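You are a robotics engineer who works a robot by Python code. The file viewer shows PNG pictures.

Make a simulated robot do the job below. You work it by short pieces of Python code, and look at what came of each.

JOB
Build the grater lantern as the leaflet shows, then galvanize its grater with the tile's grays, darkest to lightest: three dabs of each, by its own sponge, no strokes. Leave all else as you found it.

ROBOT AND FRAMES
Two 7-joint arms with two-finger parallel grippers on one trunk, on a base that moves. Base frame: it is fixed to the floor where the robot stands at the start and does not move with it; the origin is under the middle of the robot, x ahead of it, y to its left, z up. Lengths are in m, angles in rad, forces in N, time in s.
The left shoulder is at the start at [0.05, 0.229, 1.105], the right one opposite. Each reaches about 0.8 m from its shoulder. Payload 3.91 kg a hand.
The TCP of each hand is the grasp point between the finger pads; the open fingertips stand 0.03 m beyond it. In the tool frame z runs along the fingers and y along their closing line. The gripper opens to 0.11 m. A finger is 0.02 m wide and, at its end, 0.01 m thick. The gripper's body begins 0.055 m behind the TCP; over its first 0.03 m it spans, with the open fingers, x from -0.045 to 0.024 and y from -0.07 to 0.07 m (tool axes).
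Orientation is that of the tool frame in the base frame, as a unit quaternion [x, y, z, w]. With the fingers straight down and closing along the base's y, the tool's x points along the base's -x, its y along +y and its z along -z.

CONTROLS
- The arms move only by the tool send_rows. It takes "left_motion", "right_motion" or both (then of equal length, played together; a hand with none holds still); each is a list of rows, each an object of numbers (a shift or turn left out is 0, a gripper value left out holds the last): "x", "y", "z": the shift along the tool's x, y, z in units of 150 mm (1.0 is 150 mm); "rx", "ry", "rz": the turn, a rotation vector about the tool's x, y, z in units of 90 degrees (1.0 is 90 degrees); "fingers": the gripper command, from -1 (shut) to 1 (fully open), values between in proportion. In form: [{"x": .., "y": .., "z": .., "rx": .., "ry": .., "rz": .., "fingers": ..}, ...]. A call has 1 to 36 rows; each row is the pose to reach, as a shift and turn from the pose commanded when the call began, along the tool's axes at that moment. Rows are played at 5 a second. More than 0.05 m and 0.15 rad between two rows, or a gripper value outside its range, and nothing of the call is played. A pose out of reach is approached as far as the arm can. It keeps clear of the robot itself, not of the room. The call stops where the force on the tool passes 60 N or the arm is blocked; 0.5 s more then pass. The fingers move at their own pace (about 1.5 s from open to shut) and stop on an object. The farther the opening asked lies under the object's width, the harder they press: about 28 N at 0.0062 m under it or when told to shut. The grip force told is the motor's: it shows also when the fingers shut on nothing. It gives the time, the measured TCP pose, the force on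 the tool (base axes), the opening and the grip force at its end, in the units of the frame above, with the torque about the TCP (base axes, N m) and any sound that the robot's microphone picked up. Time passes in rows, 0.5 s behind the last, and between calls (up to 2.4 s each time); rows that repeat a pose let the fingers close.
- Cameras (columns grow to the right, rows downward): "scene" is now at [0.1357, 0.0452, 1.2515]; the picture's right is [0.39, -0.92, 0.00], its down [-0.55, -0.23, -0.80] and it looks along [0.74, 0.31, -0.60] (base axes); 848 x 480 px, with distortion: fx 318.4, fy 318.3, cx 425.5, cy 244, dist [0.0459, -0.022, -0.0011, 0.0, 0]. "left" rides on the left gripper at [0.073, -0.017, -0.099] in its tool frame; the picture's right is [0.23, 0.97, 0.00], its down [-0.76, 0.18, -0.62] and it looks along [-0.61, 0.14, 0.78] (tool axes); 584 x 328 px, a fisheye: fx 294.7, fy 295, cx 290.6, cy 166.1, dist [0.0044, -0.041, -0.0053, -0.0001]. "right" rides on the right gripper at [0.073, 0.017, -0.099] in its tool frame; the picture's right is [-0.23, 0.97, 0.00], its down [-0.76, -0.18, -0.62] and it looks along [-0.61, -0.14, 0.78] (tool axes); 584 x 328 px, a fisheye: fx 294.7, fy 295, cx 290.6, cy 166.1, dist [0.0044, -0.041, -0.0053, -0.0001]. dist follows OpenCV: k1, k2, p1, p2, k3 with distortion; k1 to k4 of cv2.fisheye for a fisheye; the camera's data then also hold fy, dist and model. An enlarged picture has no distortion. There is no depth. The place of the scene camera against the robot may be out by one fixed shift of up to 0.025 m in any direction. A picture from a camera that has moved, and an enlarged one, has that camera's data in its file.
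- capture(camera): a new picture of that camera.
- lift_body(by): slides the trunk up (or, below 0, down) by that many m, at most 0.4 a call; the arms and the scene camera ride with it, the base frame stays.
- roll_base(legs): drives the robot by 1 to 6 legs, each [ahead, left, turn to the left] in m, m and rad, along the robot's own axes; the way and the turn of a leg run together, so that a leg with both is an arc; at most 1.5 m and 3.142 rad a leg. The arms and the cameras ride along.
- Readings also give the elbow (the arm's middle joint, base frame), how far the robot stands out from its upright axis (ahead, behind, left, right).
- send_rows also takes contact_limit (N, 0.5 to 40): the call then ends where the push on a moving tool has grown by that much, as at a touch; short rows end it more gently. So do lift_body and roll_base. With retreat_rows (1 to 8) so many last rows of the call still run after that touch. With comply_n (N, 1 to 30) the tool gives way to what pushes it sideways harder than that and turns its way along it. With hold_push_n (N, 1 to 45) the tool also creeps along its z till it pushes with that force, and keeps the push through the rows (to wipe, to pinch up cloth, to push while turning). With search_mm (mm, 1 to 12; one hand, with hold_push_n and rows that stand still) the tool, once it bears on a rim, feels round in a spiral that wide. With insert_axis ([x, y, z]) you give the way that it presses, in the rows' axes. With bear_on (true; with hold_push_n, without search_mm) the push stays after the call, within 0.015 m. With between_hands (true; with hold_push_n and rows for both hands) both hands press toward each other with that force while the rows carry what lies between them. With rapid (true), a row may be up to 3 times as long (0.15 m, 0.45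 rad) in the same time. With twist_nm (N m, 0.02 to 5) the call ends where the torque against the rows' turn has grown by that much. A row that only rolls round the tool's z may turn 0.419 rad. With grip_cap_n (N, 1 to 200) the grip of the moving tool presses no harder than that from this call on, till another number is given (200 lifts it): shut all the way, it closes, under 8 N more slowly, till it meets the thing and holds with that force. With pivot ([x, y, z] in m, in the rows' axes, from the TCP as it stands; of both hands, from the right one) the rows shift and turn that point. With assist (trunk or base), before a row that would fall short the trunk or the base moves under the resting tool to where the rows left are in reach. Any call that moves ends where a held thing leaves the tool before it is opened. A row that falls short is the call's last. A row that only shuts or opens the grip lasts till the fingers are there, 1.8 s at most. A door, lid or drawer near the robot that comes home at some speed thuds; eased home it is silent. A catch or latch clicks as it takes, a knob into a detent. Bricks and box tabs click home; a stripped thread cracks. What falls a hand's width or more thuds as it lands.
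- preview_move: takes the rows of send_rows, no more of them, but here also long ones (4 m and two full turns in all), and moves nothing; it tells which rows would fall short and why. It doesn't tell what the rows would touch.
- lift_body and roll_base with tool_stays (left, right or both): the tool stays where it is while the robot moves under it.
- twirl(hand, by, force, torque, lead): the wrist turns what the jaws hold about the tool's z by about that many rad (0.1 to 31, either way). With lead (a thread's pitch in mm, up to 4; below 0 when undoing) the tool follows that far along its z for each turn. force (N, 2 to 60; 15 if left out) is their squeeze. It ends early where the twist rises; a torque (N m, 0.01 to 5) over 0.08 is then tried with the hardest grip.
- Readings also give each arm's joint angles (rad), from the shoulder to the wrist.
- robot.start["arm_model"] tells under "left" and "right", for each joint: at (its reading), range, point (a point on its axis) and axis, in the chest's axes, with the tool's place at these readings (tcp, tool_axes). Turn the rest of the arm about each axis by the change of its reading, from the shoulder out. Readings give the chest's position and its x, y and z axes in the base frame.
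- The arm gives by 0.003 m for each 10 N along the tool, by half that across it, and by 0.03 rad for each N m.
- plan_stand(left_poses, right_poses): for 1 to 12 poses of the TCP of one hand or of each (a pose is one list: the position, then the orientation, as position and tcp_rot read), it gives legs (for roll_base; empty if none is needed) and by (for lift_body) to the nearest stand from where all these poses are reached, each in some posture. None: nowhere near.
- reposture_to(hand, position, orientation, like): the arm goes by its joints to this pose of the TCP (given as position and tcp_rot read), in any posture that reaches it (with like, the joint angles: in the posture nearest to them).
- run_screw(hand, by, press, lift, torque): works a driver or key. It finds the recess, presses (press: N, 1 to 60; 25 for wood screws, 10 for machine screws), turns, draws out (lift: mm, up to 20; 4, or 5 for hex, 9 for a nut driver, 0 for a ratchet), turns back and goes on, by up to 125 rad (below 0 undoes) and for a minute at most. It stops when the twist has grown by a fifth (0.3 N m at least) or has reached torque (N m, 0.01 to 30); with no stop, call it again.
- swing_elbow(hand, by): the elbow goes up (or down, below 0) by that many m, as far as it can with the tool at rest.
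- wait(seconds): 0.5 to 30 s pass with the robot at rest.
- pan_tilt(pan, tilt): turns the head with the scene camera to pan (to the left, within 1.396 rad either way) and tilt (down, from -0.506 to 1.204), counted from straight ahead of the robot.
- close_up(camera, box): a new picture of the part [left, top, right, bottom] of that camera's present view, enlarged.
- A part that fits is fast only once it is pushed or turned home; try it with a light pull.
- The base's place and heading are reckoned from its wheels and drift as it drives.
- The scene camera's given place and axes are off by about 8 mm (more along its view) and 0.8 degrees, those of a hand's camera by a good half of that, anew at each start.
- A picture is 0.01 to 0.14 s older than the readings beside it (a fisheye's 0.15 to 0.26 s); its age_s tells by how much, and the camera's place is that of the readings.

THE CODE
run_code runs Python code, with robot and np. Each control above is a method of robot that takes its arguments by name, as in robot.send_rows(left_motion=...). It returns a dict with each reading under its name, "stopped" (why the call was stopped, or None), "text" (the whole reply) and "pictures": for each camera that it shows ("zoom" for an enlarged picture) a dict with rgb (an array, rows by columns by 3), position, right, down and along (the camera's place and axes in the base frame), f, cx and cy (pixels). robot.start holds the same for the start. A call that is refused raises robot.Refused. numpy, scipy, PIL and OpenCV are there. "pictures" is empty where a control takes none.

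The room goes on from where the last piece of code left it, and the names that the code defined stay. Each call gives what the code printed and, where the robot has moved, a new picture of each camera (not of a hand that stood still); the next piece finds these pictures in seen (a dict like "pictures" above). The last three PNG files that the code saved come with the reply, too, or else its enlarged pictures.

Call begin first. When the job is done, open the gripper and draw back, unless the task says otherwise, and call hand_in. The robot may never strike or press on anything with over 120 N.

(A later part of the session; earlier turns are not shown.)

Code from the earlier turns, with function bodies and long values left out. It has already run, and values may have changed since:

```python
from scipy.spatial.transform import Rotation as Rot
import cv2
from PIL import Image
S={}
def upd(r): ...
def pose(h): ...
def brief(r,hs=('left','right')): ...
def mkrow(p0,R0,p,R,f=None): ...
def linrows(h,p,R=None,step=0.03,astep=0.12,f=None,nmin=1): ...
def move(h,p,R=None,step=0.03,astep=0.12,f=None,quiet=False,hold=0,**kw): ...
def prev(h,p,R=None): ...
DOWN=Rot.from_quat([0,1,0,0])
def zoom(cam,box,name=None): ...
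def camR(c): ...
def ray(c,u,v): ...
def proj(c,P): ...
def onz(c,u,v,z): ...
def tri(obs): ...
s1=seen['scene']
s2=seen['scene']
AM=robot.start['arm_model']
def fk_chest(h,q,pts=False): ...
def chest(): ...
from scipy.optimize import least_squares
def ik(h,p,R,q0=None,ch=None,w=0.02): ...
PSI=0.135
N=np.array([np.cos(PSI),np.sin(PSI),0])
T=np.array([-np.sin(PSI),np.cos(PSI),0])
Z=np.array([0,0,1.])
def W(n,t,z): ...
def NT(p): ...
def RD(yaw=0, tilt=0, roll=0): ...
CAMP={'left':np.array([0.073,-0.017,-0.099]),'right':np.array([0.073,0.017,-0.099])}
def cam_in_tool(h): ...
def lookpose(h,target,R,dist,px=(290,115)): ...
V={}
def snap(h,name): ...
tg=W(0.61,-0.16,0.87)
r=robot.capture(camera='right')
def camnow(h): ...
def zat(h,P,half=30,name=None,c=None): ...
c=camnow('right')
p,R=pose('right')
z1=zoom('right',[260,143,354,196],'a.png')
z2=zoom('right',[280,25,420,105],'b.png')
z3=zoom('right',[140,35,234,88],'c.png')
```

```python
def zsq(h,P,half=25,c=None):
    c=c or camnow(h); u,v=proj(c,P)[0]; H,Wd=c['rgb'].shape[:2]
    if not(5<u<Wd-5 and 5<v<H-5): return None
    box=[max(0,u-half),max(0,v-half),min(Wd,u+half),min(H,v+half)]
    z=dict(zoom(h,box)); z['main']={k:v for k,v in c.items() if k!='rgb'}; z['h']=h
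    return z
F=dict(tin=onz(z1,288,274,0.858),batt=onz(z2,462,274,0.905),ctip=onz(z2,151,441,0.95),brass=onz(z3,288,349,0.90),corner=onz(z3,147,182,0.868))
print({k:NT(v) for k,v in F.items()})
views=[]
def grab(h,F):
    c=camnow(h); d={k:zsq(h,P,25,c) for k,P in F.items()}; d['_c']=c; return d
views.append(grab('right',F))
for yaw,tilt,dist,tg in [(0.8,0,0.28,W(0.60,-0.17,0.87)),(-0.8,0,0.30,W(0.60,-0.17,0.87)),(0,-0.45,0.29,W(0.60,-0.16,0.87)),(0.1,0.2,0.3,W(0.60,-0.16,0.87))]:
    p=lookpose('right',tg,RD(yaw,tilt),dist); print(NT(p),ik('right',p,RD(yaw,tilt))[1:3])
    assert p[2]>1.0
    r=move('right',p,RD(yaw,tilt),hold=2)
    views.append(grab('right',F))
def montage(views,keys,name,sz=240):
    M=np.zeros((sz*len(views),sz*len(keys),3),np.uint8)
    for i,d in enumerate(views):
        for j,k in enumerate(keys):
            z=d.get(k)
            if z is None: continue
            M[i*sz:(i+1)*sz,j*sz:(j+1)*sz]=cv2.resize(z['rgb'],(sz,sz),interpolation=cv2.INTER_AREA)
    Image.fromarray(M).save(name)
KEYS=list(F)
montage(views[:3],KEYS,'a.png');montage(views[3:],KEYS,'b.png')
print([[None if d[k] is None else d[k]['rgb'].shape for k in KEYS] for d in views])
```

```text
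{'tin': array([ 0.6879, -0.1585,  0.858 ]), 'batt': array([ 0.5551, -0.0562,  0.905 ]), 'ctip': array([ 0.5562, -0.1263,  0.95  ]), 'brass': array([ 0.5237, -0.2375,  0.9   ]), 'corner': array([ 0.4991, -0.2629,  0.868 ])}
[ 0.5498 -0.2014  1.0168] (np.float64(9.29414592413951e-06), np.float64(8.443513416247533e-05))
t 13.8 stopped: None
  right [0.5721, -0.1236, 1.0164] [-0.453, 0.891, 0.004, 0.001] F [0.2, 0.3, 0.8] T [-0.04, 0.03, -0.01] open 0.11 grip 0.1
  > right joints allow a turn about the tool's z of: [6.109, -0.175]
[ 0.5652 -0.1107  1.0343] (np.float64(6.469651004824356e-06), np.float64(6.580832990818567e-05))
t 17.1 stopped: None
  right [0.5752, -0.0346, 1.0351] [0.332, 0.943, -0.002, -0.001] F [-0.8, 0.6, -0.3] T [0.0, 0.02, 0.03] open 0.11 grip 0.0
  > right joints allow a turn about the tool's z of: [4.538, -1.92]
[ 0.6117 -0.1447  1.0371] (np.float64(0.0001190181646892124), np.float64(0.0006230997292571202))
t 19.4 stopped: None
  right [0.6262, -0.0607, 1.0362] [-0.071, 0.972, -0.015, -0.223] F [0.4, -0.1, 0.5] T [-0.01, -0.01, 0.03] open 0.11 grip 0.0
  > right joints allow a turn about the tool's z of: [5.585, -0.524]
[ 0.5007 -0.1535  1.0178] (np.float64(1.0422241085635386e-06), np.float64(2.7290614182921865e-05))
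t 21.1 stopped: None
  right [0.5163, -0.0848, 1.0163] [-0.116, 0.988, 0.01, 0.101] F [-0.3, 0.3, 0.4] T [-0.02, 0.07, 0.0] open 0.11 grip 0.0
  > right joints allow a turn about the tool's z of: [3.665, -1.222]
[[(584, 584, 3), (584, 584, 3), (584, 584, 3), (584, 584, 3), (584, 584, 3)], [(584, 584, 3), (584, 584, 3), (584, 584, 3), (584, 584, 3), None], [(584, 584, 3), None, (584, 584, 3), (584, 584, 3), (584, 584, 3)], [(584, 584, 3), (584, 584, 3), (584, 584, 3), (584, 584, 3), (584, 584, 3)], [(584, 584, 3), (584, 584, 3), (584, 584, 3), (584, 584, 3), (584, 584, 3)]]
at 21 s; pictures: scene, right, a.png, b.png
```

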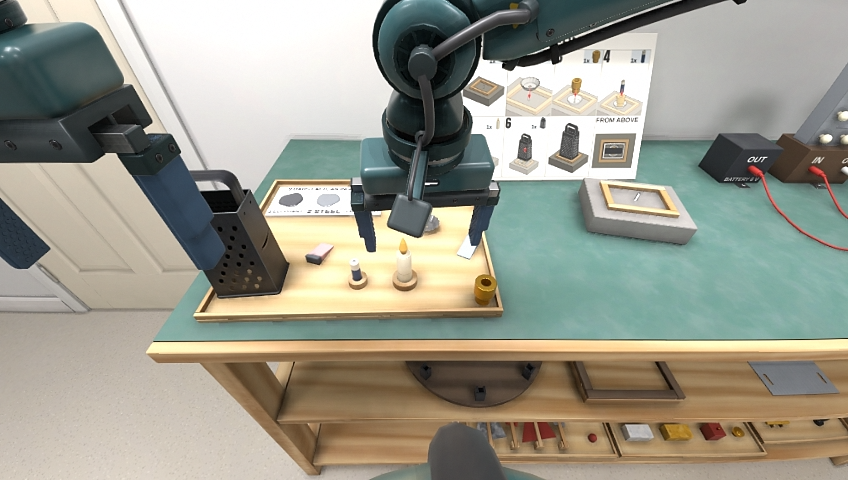

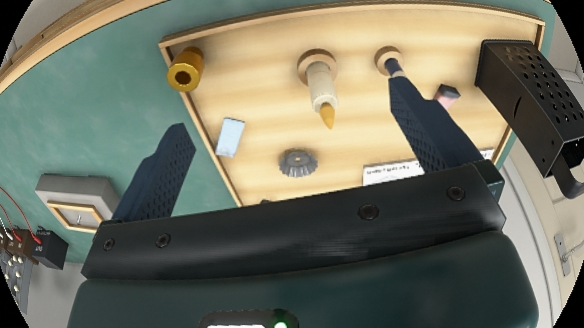

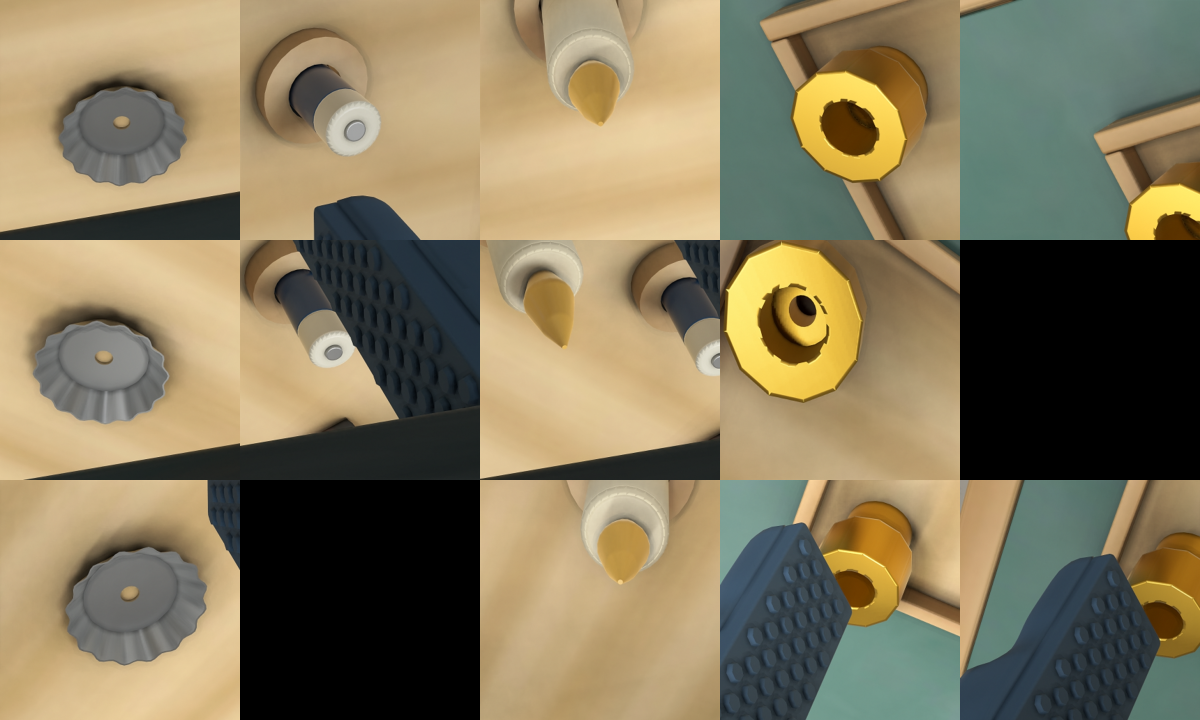

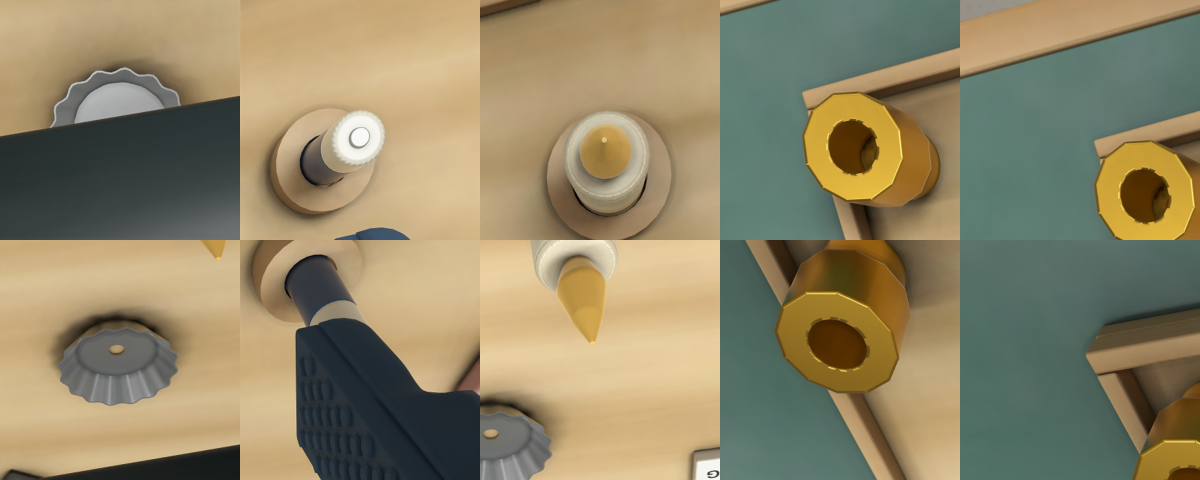

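```python
picks=[dict(tin=(122,122),batt=(115,131),ctip=(121,125),brass=(129,127),corner=(134,135)),
dict(tin=(104,117),batt=(94,112),ctip=(85,107),brass=(74,84)),
dict(tin=(129.5,113.5),ctip=(140.5,102),brass=(133,109)),
dict(batt=(119.5,137),ctip=(124.5,140),brass=(133,146),corner=(134,141)),
dict(tin=(116.5,109.5),ctip=(112.5,103),brass=(118,103),corner=(126,114))]
def orth(M): return Rot.from_matrix(M).as_matrix()
OBS={'left':[],'right':[]}
def addobs(h,key,z,u,v,vid):
    o,d=ray(z,u,v); Rm=orth(camR(z['main']))
    OBS[h].append((key,vid,np.array(z['position'],float),Rm,Rm.T@d))
for i,(d,pk) in enumerate(zip(views,picks)):
    for k,(u,v) in pk.items(): addobs('right',k,d[k],(u+.5)*584/240-.5,(v+.5)*584/240-.5,i)
CAL={'left':np.zeros(6),'right':np.zeros(6)}
def BA(h,fixed={}):
    ob=OBS[h]; keys=sorted({o[0] for o in ob}); vids=sorted({o[1] for o in ob})
    P0=[]
    for k in keys:
        A=np.zeros((3,3));b=np.zeros(3)
        for o in ob:
            if o[0]==k:
                d=o[3]@o[4];M=np.eye(3)-np.outer(d,d);A+=M;b+=M@o[2]
        P0.append(np.linalg.lstsq(A,b,rcond=None)[0])
    def res(x,show=False):
        cal=x[:6];P=x[6:6+3*len(keys)].reshape(-1,3);nv=x[6+3*len(keys):].reshape(-1,6); out=[]
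        for k,vid,pos,Rm,d in ob:
            e=nv[vids.index(vid)]
            o=pos+Rm@cal[:3]+e[:3]; dd=Rot.from_rotvec(e[3:]).apply(Rm@Rot.from_rotvec(cal[3:]).apply(d))
            q=P[keys.index(k)]-o; out.append(np.cross(q,dd)/0.0003)
        out+= [cal[:3]/0.004,cal[3:]/0.007,nv[:,:3].ravel()/0.0007,nv[:,3:].ravel()/0.001]
        for k,p in fixed.items():
            if k in keys: out.append((P[keys.index(k)]-p)/0.001)
        return np.concatenate(out)
    s=least_squares(res,np.r_[np.zeros(6),np.ravel(P0),np.zeros(6*len(vids))],x_scale=0.001)
    cov=np.linalg.inv(s.jac.T@s.jac); sd=np.sqrt(np.diag(cov))
    print('cal',s.x[:6],'sd',sd[:6],'cost',2*s.cost,'n',len(ob)*2-3*len(keys))
    P={k:s.x[6+3*i:9+3*i] for i,k in enumerate(keys)}
    for i,k in enumerate(keys): print(k,NT(P[k]),sd[6+3*i:9+3*i])
    print(s.x[6+3*len(keys):].reshape(-1,6))
    CAL[h]=s.x[:6]; return P
PT=BA('right')
```

```text
cal [ 0.0027  0.0031  0.     -0.005   0.0005  0.0032] sd [0.0011 0.0015 0.0037 0.0037 0.0037 0.0043] cost 39.151646949681236 n 25
batt [ 0.5617 -0.0511  0.897 ] [0.0011 0.0017 0.0017]
brass [ 0.5298 -0.2424  0.8877] [0.0011 0.0015 0.0016]
corner [ 0.5035 -0.267   0.8579] [0.0014 0.0019 0.0018]
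ctip [ 0.5635 -0.1241  0.9426] [0.0009 0.0009 0.0016]
tin [ 0.6987 -0.1579  0.8514] [0.0017 0.0009 0.002 ]
[[-0.0012 -0.0004 -0.0002 -0.0005  0.0005  0.0004]
 [-0.      0.0009 -0.0004  0.0003  0.0005 -0.0016]
 [ 0.0007  0.0004 -0.0009  0.0005 -0.0001  0.0005]
 [ 0.0004 -0.0007  0.0005 -0.0004 -0.0002  0.0005]
 [ 0.0001 -0.0003  0.0008  0.0001 -0.0009  0.0004]]
at 21 s; pictures: none, as the robot has not moved
```

```python
def corr(c,h=None):
    h=h or c.get('h'); m=c.get('main',c); Rm=orth(camR(m)); cal=CAL[h]
    D=Rm@Rot.from_rotvec(cal[3:]).as_matrix()@Rm.T
    o=dict(c); o['position']=np.array(c['position'])+Rm@cal[:3]
    for k in('right','down','along'): o[k]=D@np.array(c[k])
    return o
r=move('right',W(0.50,-0.42,1.08),RD(0))
r=upd(robot.pan_tilt(pan=0,tilt=1.2)); print(S['stands out'],NT(chest()[0]))
for n,p in dict(stud=(0.76,-0.57,0.93),tin=(0.70,-0.158,0.88),batt=(0.56,-0.05,0.9)).items(): pass
ps=[list(W(*p))+list(RD().as_quat()) for p in [(0.76,-0.57,0.93),(0.76,-0.57,1.0),(0.70,-0.158,0.88),(0.56,-0.05,0.9),(0.53,-0.24,0.9)]]
r=robot.plan_stand(right_poses=[[float(x) for x in p] for p in ps]);print(r['text'])
```

```text
t 23.7 stopped: None
  right [0.5521, -0.3484, 1.0818] [-0.068, 0.998, 0.002, -0.001] F [0.3, -0.5, 0.1] T [0.0, -0.02, 0.03] open 0.11 grip 0.0
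  > right joints allow a turn about the tool's z of: [5.411, -0.698]
[0.445, 0.295, 0.524, 0.54] [ 0.1039 -0.1625  1.1033]
legs: [[0.0, -0.15, 0.0], [0.0, 0.0, 1.047]]
by: 0.0
at 25 s; pictures: scene, right
```

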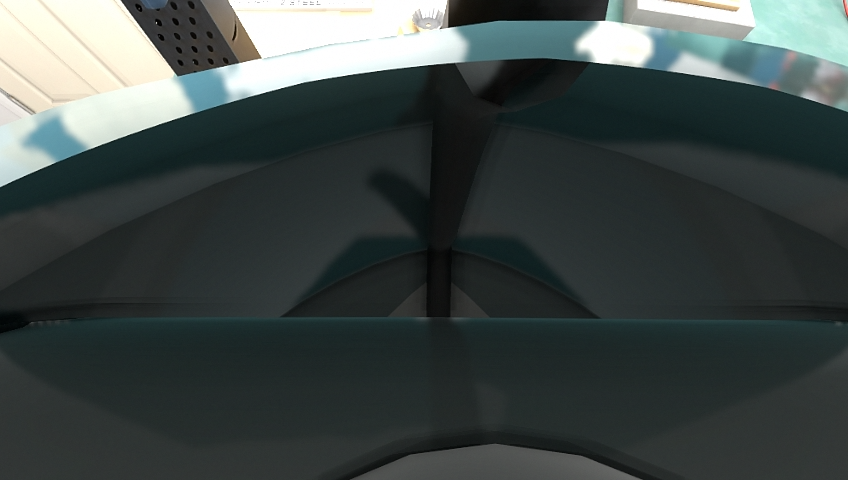

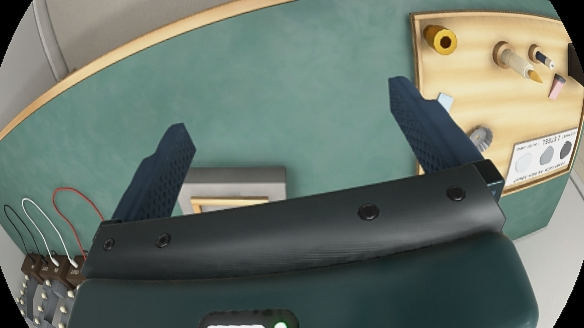

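```python
r=upd(robot.pan_tilt(pan=-0.15,tilt=0.7))
p=W(0.42,-0.42,1.08);R=RD(0,-0.7)
print(ik('right',p,R)); prev('right',p,R)
r=move('right',p,R); print(S['stands out'])
```

```text
(array([ 2.259 ,  0.8965, -2.0735,  1.8108, -0.6237,  2.0071, -2.2286]), np.float64(2.5760757508702138e-05), np.float64(0.00012233855941166496), array([ 0.4011, -0.5739,  1.2275]))
every row is in reach
t 27.9 stopped: None
  right [0.4722, -0.3601, 1.0813] [-0.063, 0.937, -0.026, -0.342] F [-0.1, -0.5, 0.1] T [-0.01, -0.03, -0.02] open 0.11 grip 0.0
  > right joints allow a turn about the tool's z of: [5.411, -0.698]
[0.497, 0.295, 0.524, 0.526]
at 28 s; pictures: scene, right
```

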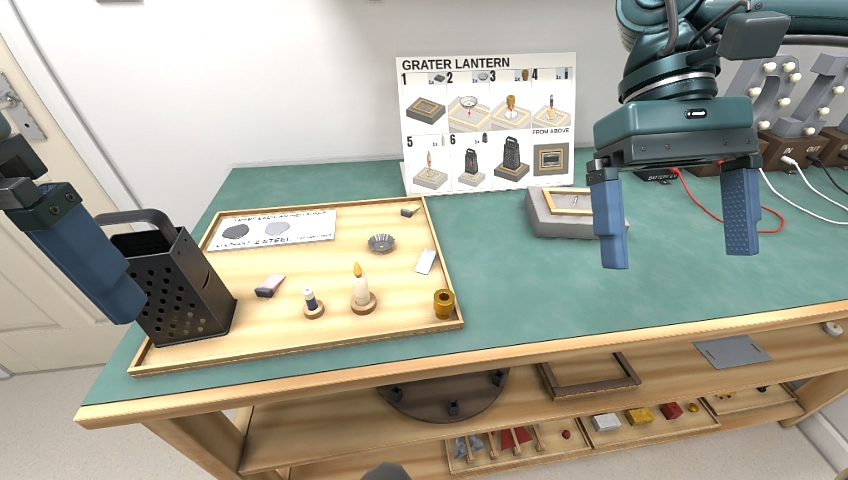

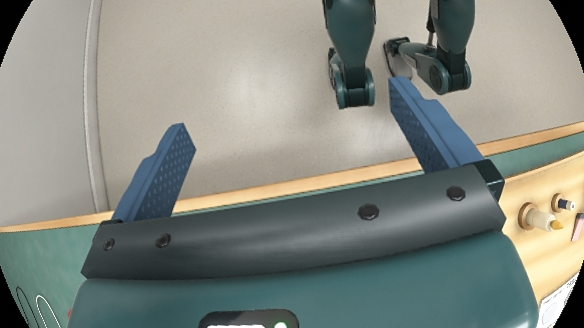

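```python
ca=corr(camnow('right'),'right')
Image.fromarray(ca['rgb']).resize((1168,656)).save('a.png')
r=move('right',W(0.42,-0.2,1.08),RD(0,-0.7),hold=1)
cb=corr(camnow('right'),'right')
Image.fromarray(cb['rgb']).resize((1168,656)).save('b.png')
```

```text
t 30.1 stopped: None
  right [0.4452, -0.1416, 1.0784] [-0.061, 0.938, -0.021, -0.342] F [0.4, -0.1, -0.4] T [-0.01, -0.01, 0.0] open 0.11 grip 0.0
  > right joints allow a turn about the tool's z of: [5.585, -1.396]
at 30 s; pictures: scene, right, a.png, b.png
```

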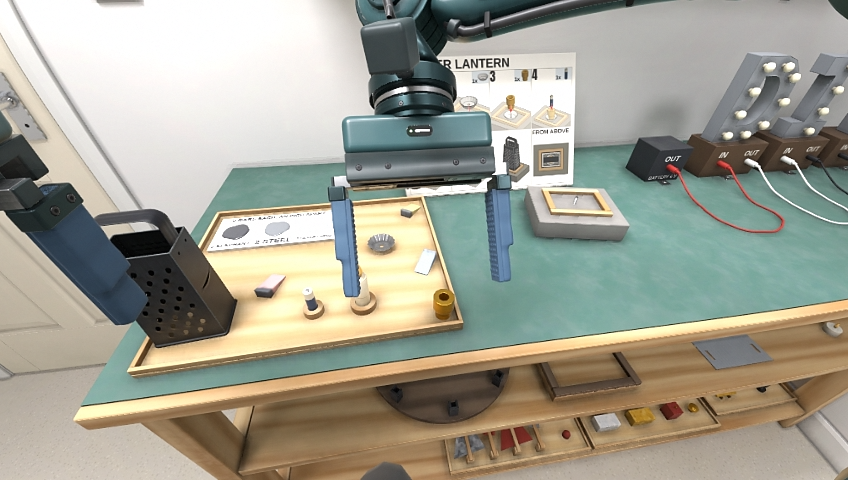

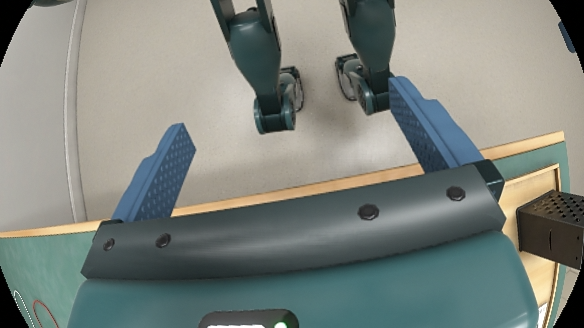

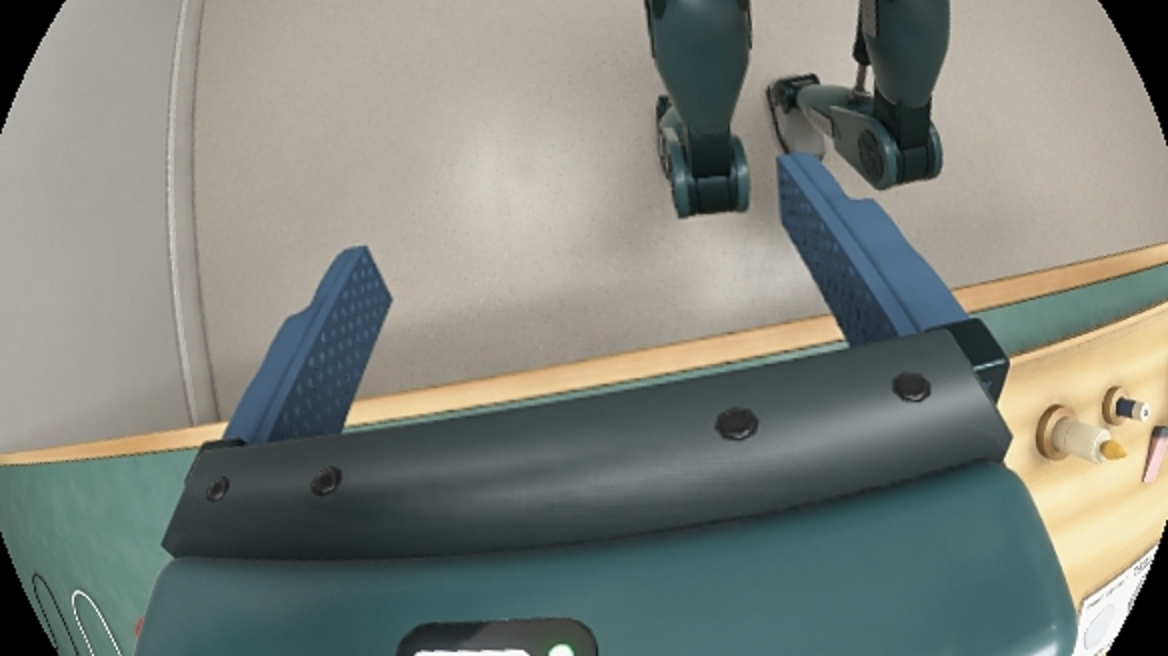

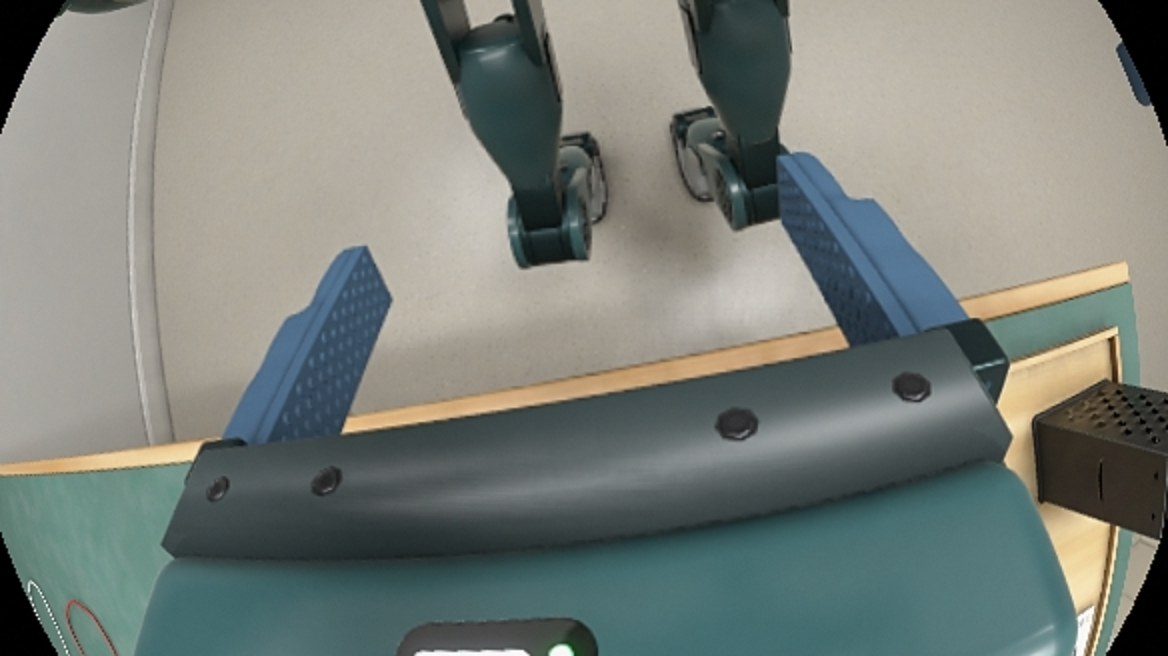

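```python
print(NT(tri([(ca,712/2,214/2),(cb,553/2,265/2)])[0]),tri([(ca,712/2,214/2),(cb,553/2,265/2)])[1])
print(NT(tri([(ca,884/2,190/2),(cb,738/2,230/2)])[0]))
for u,v in[(200,430),(500,385),(800,333),(1120,263)]: print(NT(onz(cb,u/2,v/2,0.845)))
s3=seen['scene']
for k,(u,v) in dict(batt=(309,290),ctip=(358,261),brass=(444,295),tin=(381,246)).items(): print(k,proj(s3,PT[k]),(u,v),NT(onz(s3,u,v,PT[k][2]))-NT(PT[k]))
print(NT(onz(s3,574,204,0.885)))
```

```text
[ 0.2924 -0.3131  0.42  ] [0.0141, 0.0141]
[ 0.2944 -0.0565  0.4087]
[ 0.4376 -0.5538  0.845 ]
[ 0.4411 -0.287   0.845 ]
[ 0.4439 -0.0991  0.845 ]
[0.4449 0.195  0.845 ]
batt [[301.8722 297.4351]] (309, 290) [ 0.0128 -0.008   0.    ]
ctip [[350.078  267.8827]] (358, 261) [ 0.0121 -0.0104  0.    ]
brass [[439.7124 303.261 ]] (444, 295) [ 0.0142 -0.009   0.    ]
tin [[378.2437 250.6195]] (381, 246) [ 0.0126 -0.0056  0.    ]
[ 0.7451 -0.5596  0.885 ]
at 30 s; pictures: none, as the robot has not moved
```

```python
r=move('right',W(0.47,-0.38,1.08),RD(0,0),quiet=True)
r=upd(robot.roll_base(legs=[[0.075,0,0]])); brief(r); print(NT(chest()[0]),S['robot x, y, heading'])
stud=W(0.733,-0.552,0.89)
p=lookpose('right',stud,RD(0),0.22,(290,130)); print(NT(p),ik('right',p,RD(0))[:3])
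r=move('right',p,RD(0),hold=2)
```

```text
t 33.2 stopped: None
  left [0.4459, 0.1124, 1.1133] [-0.068, 0.998, 0.0, 0.0] F [-0.1, 0.0, 0.0] T [0.03, -0.02, 0.0] open 0.1102 grip 0.0
  right [0.5901, -0.3023, 1.0796] [-0.069, 0.998, 0.003, 0.001] F [-0.2, -0.6, -0.1] T [0.04, 0.0, 0.01] open 0.11 grip 0.0
[ 0.1774 -0.1625  1.105 ] [0.1975, -0.1381, 0.131]
[ 0.6941 -0.5423  0.9785] (array([ 1.8186,  0.989 , -1.7402,  1.3904, -1.4447,  1.6325, -2.7464]), np.float64(1.0309185773431226e-05), np.float64(9.456757437270676e-05))
t 35.5 stopped: None
  right [0.7596, -0.4441, 0.981] [-0.069, 0.998, -0.001, -0.002] F [0.6, 0.3, -1.0] T [-0.01, -0.03, -0.02] open 0.11 grip 0.1
  > right joints allow a turn about the tool's z of: [5.76, -0.175]
at 36 s; pictures: scene, right, left
```

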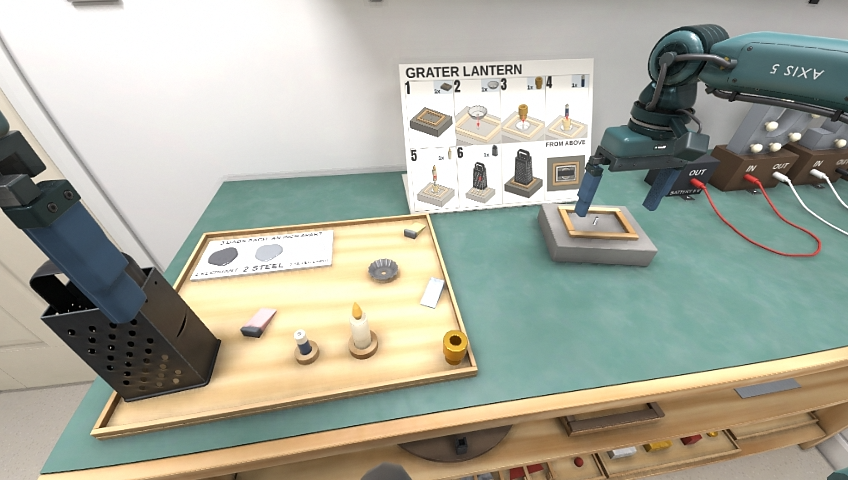

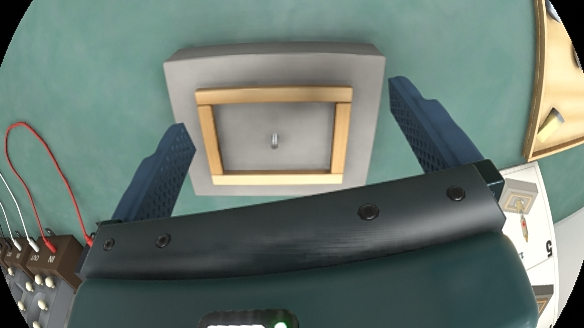

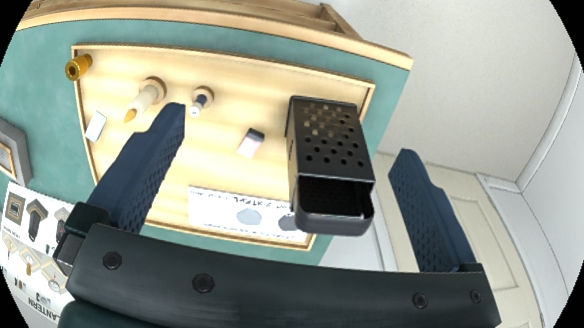

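```python
c=corr(camnow('right'),'right'); stud=onz(c,274.5,140,0.89); print(NT(stud))
sv=[]
def grab2(h,P,half):
    return zsq(h,P,half)
sv.append(grab2('right',stud,85))
for yaw,tilt,dist in [(-0.8,0,0.21),(-1.57,0,0.21),(-0.3,-0.35,0.22)]:
    p=lookpose('right',stud,RD(yaw,tilt),dist,(290,120)); e=ik('right',p,RD(yaw,tilt));print(NT(p),e[:3])
    assert p[2]>0.96 and e[1]<0.002
    r=move('right',p,RD(yaw,tilt),hold=2)
    sv.append(grab2('right',stud,85))
Image.fromarray(np.hstack([sv[0]['rgb'],sv[1]['rgb']])).save('a.png');Image.fromarray(np.hstack([sv[2]['rgb'],sv[3]['rgb']])).save('b.png')
```

```text
[ 0.7442 -0.5629  0.89  ]
[ 0.7299 -0.538   0.9736] (array([ 1.8095,  0.8686, -1.775 ,  1.2055, -1.4201,  1.6064, -2.0164]), np.float64(4.57719538269749e-06), np.float64(5.34086201237179e-05))
t 37.6 stopped: None
  right [0.7972, -0.4344, 0.9733] [0.33, 0.944, 0.0, 0.002] F [-0.1, -0.5, 0.2] T [0.01, -0.01, -0.01] open 0.11 grip 0.1
  > right joints allow a turn about the tool's z of: [5.061, -0.873]
[ 0.7513 -0.5351  0.9736] (array([ 1.7965,  0.7864, -1.7828,  1.0719, -1.4072,  1.6022, -1.299 ]), np.float64(3.7644507966622196e-06), np.float64(4.8457927328873765e-05))
t 39.5 stopped: None
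  right [0.8165, -0.4295, 0.973] [0.657, 0.754, -0.001, -0.001] F [0.4, -0.1, -0.4] T [0.02, -0.01, -0.01] open 0.11 grip 0.1
  > right joints allow a turn about the tool's z of: [4.363, -1.571]
[ 0.7475 -0.5554  0.9879] (array([ 1.6839,  0.4298, -1.6339,  0.2558, -1.4825,  2.0071, -3.002 ]), np.float64(0.0014080259390682488), np.float64(0.006205487908524916))
t 42.5 stopped: None
  right [0.814, -0.4497, 0.9888] [0.08, 0.982, 0.015, -0.172] F [1.1, -0.6, -0.4] T [-0.04, -0.01, 0.0] open 0.11 grip 0.1
  > right joints allow a turn about the tool's z of: [6.109, 0.0]
at 42 s; pictures: scene, right, a.png, b.png
```

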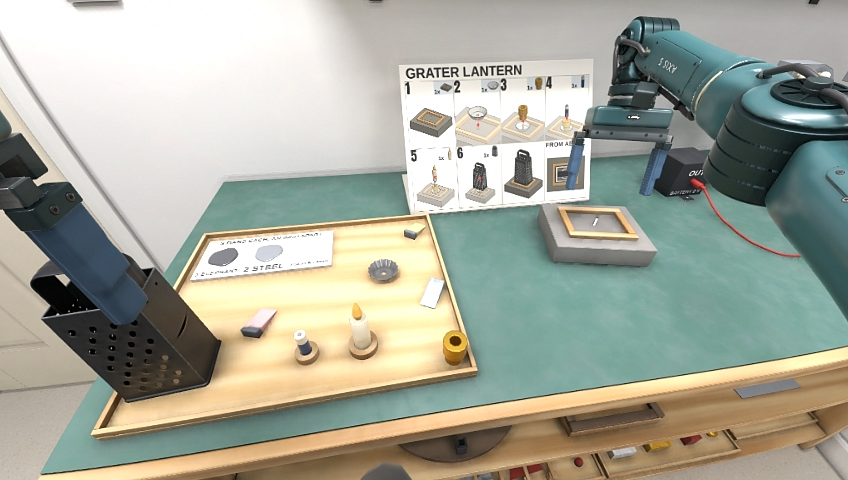

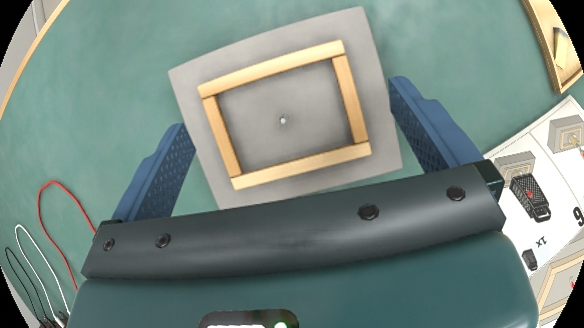

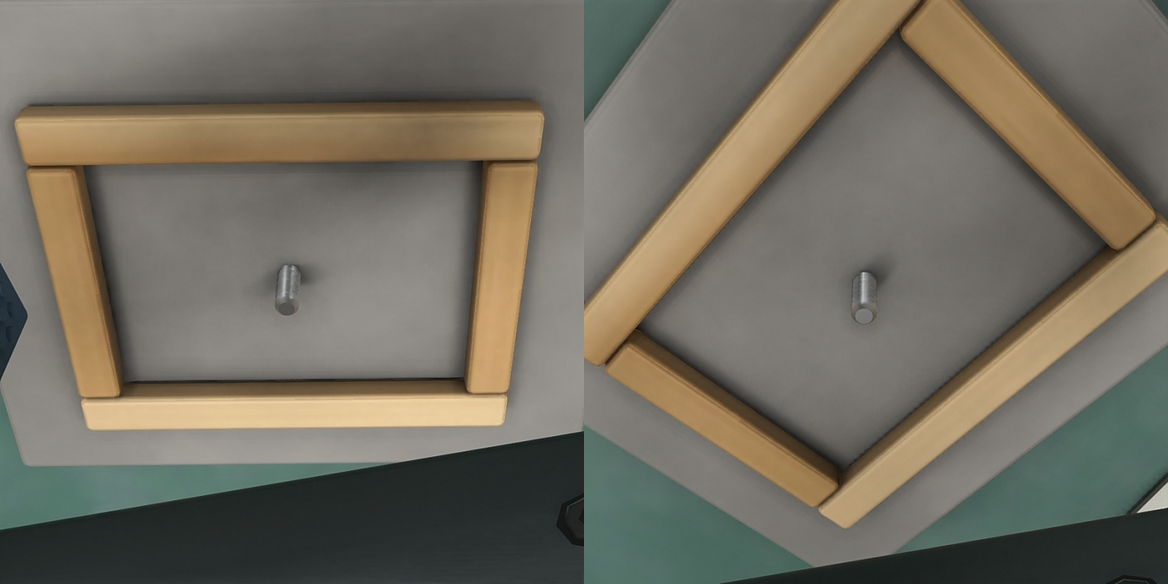

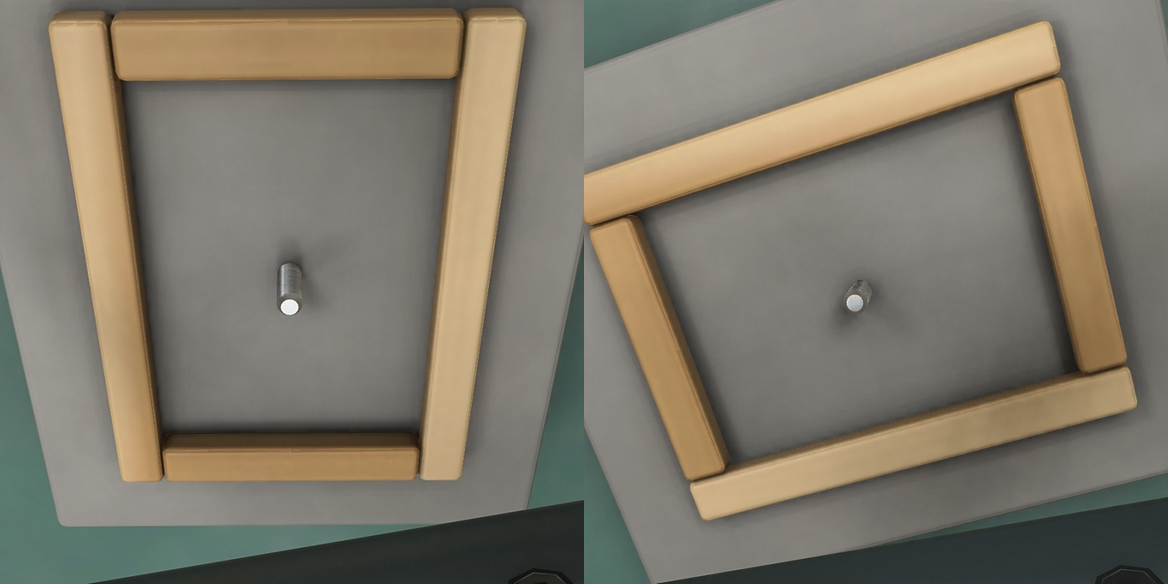

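```python
pk=[dict(st=(287,308.5),sb=(289,272),A=(79,165),B=(488,161),C=(469,394),D=(120,398),oB=(544,112),oC=(505,426),oD=(86,430)),
dict(st=(280.5,315.5),sb=(281,279),B=(315,33),C=(533,253),D=(255,487),A=(45,340),oD=(262,529)),
dict(st=(289.5,307),sb=(290,271),B=(116,80),C=(461,79),D=(419,449),A=(163,450),oB=(49,19),oC=(526,19),oD=(462,481)),
dict(st=(270.5,302),sb=(276,291),A=(47,216),B=(429,91),C=(499,374),D=(141,472),oB=(467,22),oC=(553,407),oD=(119,521))]
for i,(z,p_) in enumerate(zip(sv,pk)):
    for k,(u,v) in p_.items(): addobs('right',k,z,u,v,10+i)
PT=BA('right')
print(np.linalg.norm(PT['A']-PT['B']),np.linalg.norm(PT['B']-PT['C']),NT((PT['A']+PT['B']+PT['C']+PT['D'])/4))
d=NT(PT['B']-PT['A']+PT['C']-PT['D']);print(np.arctan2(-d[0],d[1])); d=NT(PT['C']-PT['B']+PT['D']-PT['A']);print(np.arctan2(d[1],d[0]))
z=corr(sv[2]); a=onz(z,278,290,0.89);b=onz(z,302,290,0.89);print('stud dia',np.linalg.norm(a-b))
z=corr(views[0]['tin']); k=584/240
a=onz(z,58*k,135*k,0.864);b=onz(z,187*k,133*k,0.864);print('tin dia',np.linalg.norm(a-b)); a=onz(z,113.5*k,122*k,0.852);b=onz(z,130.5*k,122*k,0.852);print('hole',np.linalg.norm(a-b))
a=onz(z,80*k,122*k,0.852);b=onz(z,165*k,122*k,0.852);print('floor',np.linalg.norm(a-b))
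```

```text
cal [ 0.0024  0.004   0.0004 -0.004   0.0014  0.0055] sd [0.0008 0.0013 0.0035 0.0032 0.0034 0.0042] cost 77.8933115547088 n 66
A [ 0.7031 -0.6014  0.8903] [0.0007 0.001  0.0019]
B [ 0.7229 -0.5118  0.8897] [0.0007 0.001  0.0019]
C [ 0.7878 -0.526   0.8913] [0.0011 0.0009 0.0019]
D [ 0.7677 -0.6162  0.8913] [0.0009 0.0011 0.0019]
batt [ 0.5624 -0.0514  0.898 ] [0.001  0.0016 0.0015]
brass [ 0.5302 -0.242   0.8883] [0.001  0.0012 0.0014]
corner [ 0.504  -0.2665  0.8587] [0.0013 0.0016 0.0016]
ctip [ 0.564  -0.1243  0.9434] [0.0008 0.0008 0.0015]
oB [ 0.7144 -0.4985  0.8893] [0.0008 0.0011 0.0019]
oC [ 0.8011 -0.518   0.8918] [0.0012 0.0011 0.002 ]
oD [ 0.777  -0.6297  0.8906] [0.0011 0.0013 0.0019]
sb [ 0.7456 -0.5642  0.8815] [0.0006 0.0007 0.0019]
st [ 0.7454 -0.564   0.8982] [0.0006 0.0006 0.0019]
tin [ 0.6988 -0.158   0.8522] [0.0016 0.0009 0.0018]
[[-0.0012 -0.0004 -0.0002 -0.0005  0.0005  0.0003]
 [ 0.      0.0008 -0.0004  0.0003  0.0003 -0.0017]
 [ 0.0008  0.0005 -0.001   0.0006  0.0001  0.0006]
 [ 0.0001 -0.0007  0.0007 -0.0004 -0.      0.0006]
 [ 0.0002 -0.0002  0.0008  0.0001 -0.0009  0.0003]
 [-0.0003 -0.001  -0.0003 -0.0003  0.0005 -0.0003]
 [ 0.0003  0.0004  0.0008  0.     -0.0004  0.    ]
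 [-0.0006 -0.0003  0.0002 -0.0003  0.0001 -0.    ]
 [ 0.0006  0.0009 -0.0006  0.0005 -0.0003  0.0001]]
0.09181501321835456 0.0664758073920153 [ 0.7454 -0.5639  0.8907]
-0.2188111258284887
-0.21999751651002694
stud dia 0.005424892658111073
tin dia 0.050890055652624104
hole 0.006930395196203023
floor 0.034652074527063384
at 42 s; pictures: none, as the robot has not moved
```

```python
STUD=PT['st'].copy(); FYAW=-0.219
def fo(w): return w/0.11*2-1
r=move('right',W(0.66,-0.45,1.02),RD(0),quiet=True)
tv=[]
for yaw in(-0.7,0.6):
    p=lookpose('right',PT['tin'],RD(yaw),0.25,(290,130)); print(NT(p))
    r=move('right',p,RD(yaw),hold=2,f=fo(0.075))
    tv.append(zsq('right',PT['tin'],45))
Image.fromarray(np.hstack([z['rgb'] for z in tv])).save('a.png')
print([proj(corr(z),PT['tin']) for z in tv])
```

```text
[ 0.6659 -0.1129  0.9663]
t 47.0 stopped: None
  right [0.675, -0.0234, 0.9674] [0.281, 0.96, 0.0, -0.003] F [0.1, 0.1, 0.3] T [-0.02, 0.02, 0.01] open 0.0748 grip 0.0
  > right joints allow a turn about the tool's z of: [4.363, -1.745]
[ 0.6465 -0.1776  0.9663]
t 49.7 stopped: None
  right [0.6648, -0.088, 0.9666] [-0.36, 0.933, 0.002, 0.001] F [-0.1, -0.3, -0.3] T [-0.01, -0.02, -0.04] open 0.0748 grip 0.0
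  > right joints allow a turn about the tool's z of: [5.585, -0.349]
[array([[273.1584, 262.1453]]), array([[271.0497, 264.3661]])]
at 50 s; pictures: scene, right, a.png
```

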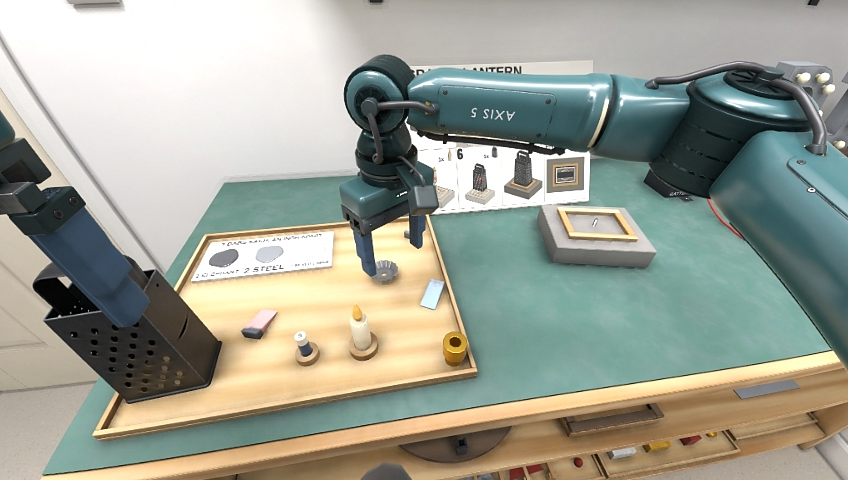

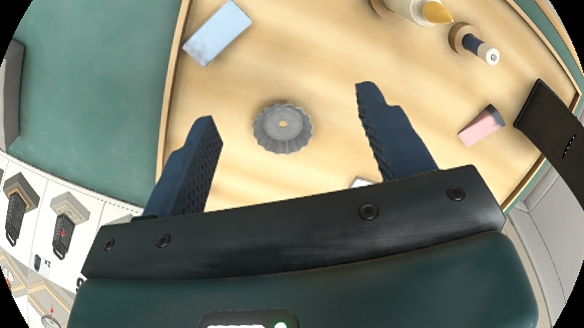

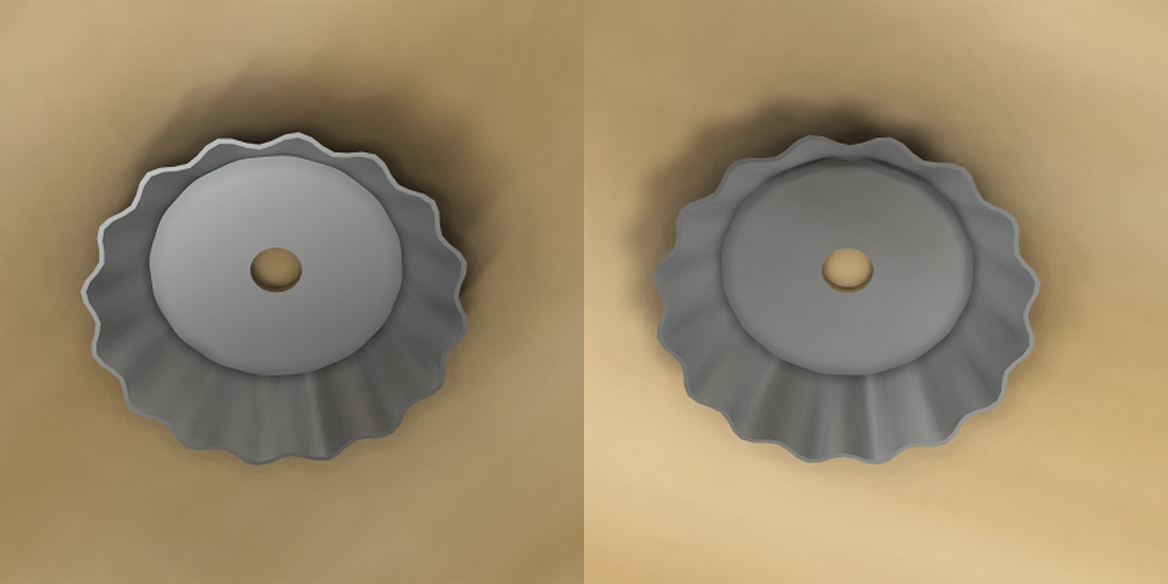

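```python
P,e=tri([(corr(tv[0]),276,270),(corr(tv[1]),263.5,270)]);print(NT(P),e); TIN=P
P2,e=tri([(corr(tv[0]),275,298),(corr(tv[1]),263,299)]);print(NT(P2),e)
r=move('right',[TIN[0],TIN[1],0.93],RD(0),hold=1)
r=move('right',[TIN[0],TIN[1],0.897],RD(0),step=0.012,hold=1)
c=camnow('right'); Image.fromarray(c['rgb']).resize((1168,656)).save('a.png')
```

```text
[ 0.6997 -0.1587  0.8525] [0.0001, 0.0001]
[ 0.6996 -0.1586  0.8599] [0.0001, 0.0001]
t 51.3 stopped: None
  right [0.7155, -0.0633, 0.9308] [-0.067, 0.998, -0.003, -0.002] F [0.6, 0.1, -0.5] T [0.01, 0.01, -0.02] open 0.0748 grip 0.1
  > right joints allow a turn about the tool's z of: [5.061, -0.873]
t 52.3 stopped: None
  right [0.7149, -0.0635, 0.8965] [-0.068, 0.998, 0.002, 0.003] F [-0.7, -0.3, -1.1] T [0.02, -0.01, 0.03] open 0.0748 grip 0.1
  > right joints allow a turn about the tool's z of: [5.061, -0.873]
at 52 s; pictures: scene, right, a.png
```

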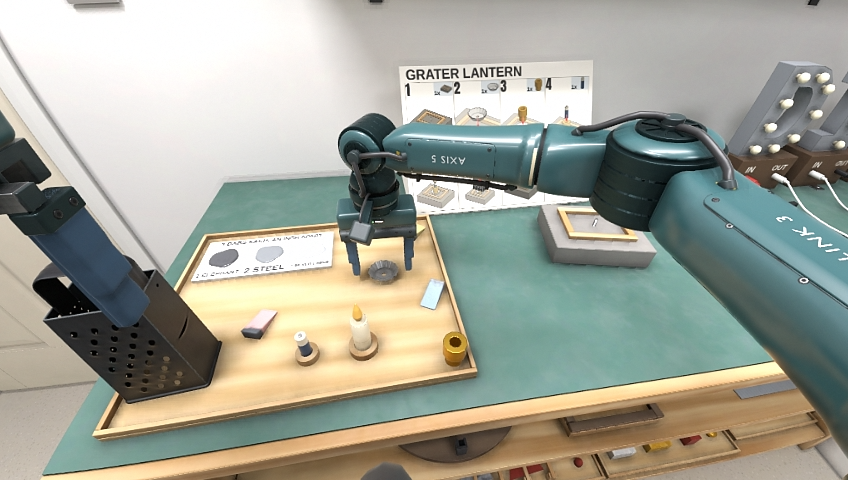

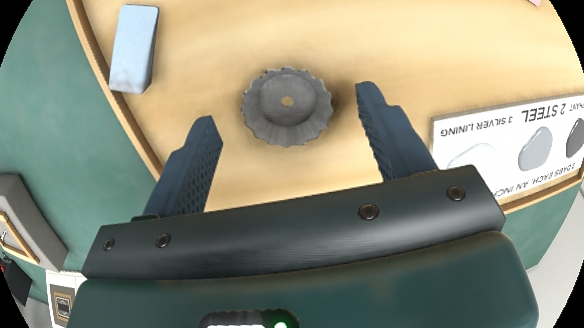

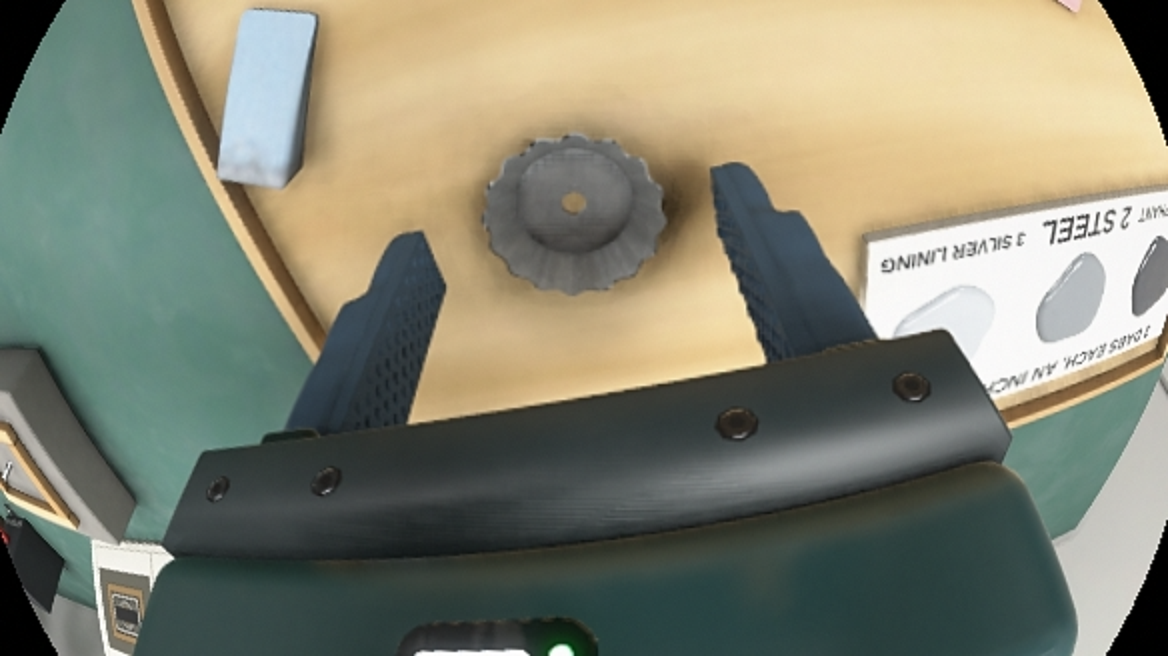

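```python
p,R=pose('right')
r=move('right',[TIN[0],TIN[1],0.876],RD(0),step=0.002,contact_limit=2.5)
r=upd(robot.wait(seconds=0.6));brief(r,('right',))
```

```text
t 55.1 stopped: stopped in row 11 (right hand): the force on the tool changed by as much as was asked; the commanded pose now lies on the row's line, as far along as the tool got
  right [0.7135, -0.0611, 0.879] [-0.068, 0.998, -0.002, -0.002] F [0.3, 0.3, 0.0] T [0.01, -0.01, 0.04] open 0.0748 grip 0.1
  > right joints allow a turn about the tool's z of: [5.061, -0.873]
  > stopped in row 11 (right hand): the force on the tool changed by as much as was asked; the commanded pose now lies on the row's line, as far along as the tool got
t 55.7 stopped: None
  right [0.7135, -0.0611, 0.879] [-0.068, 0.998, -0.002, -0.002] F [-0.4, -0.4, -0.1] T [0.01, 0.0, 0.0] open 0.0748 grip 0.0
at 56 s; pictures: scene, right
```

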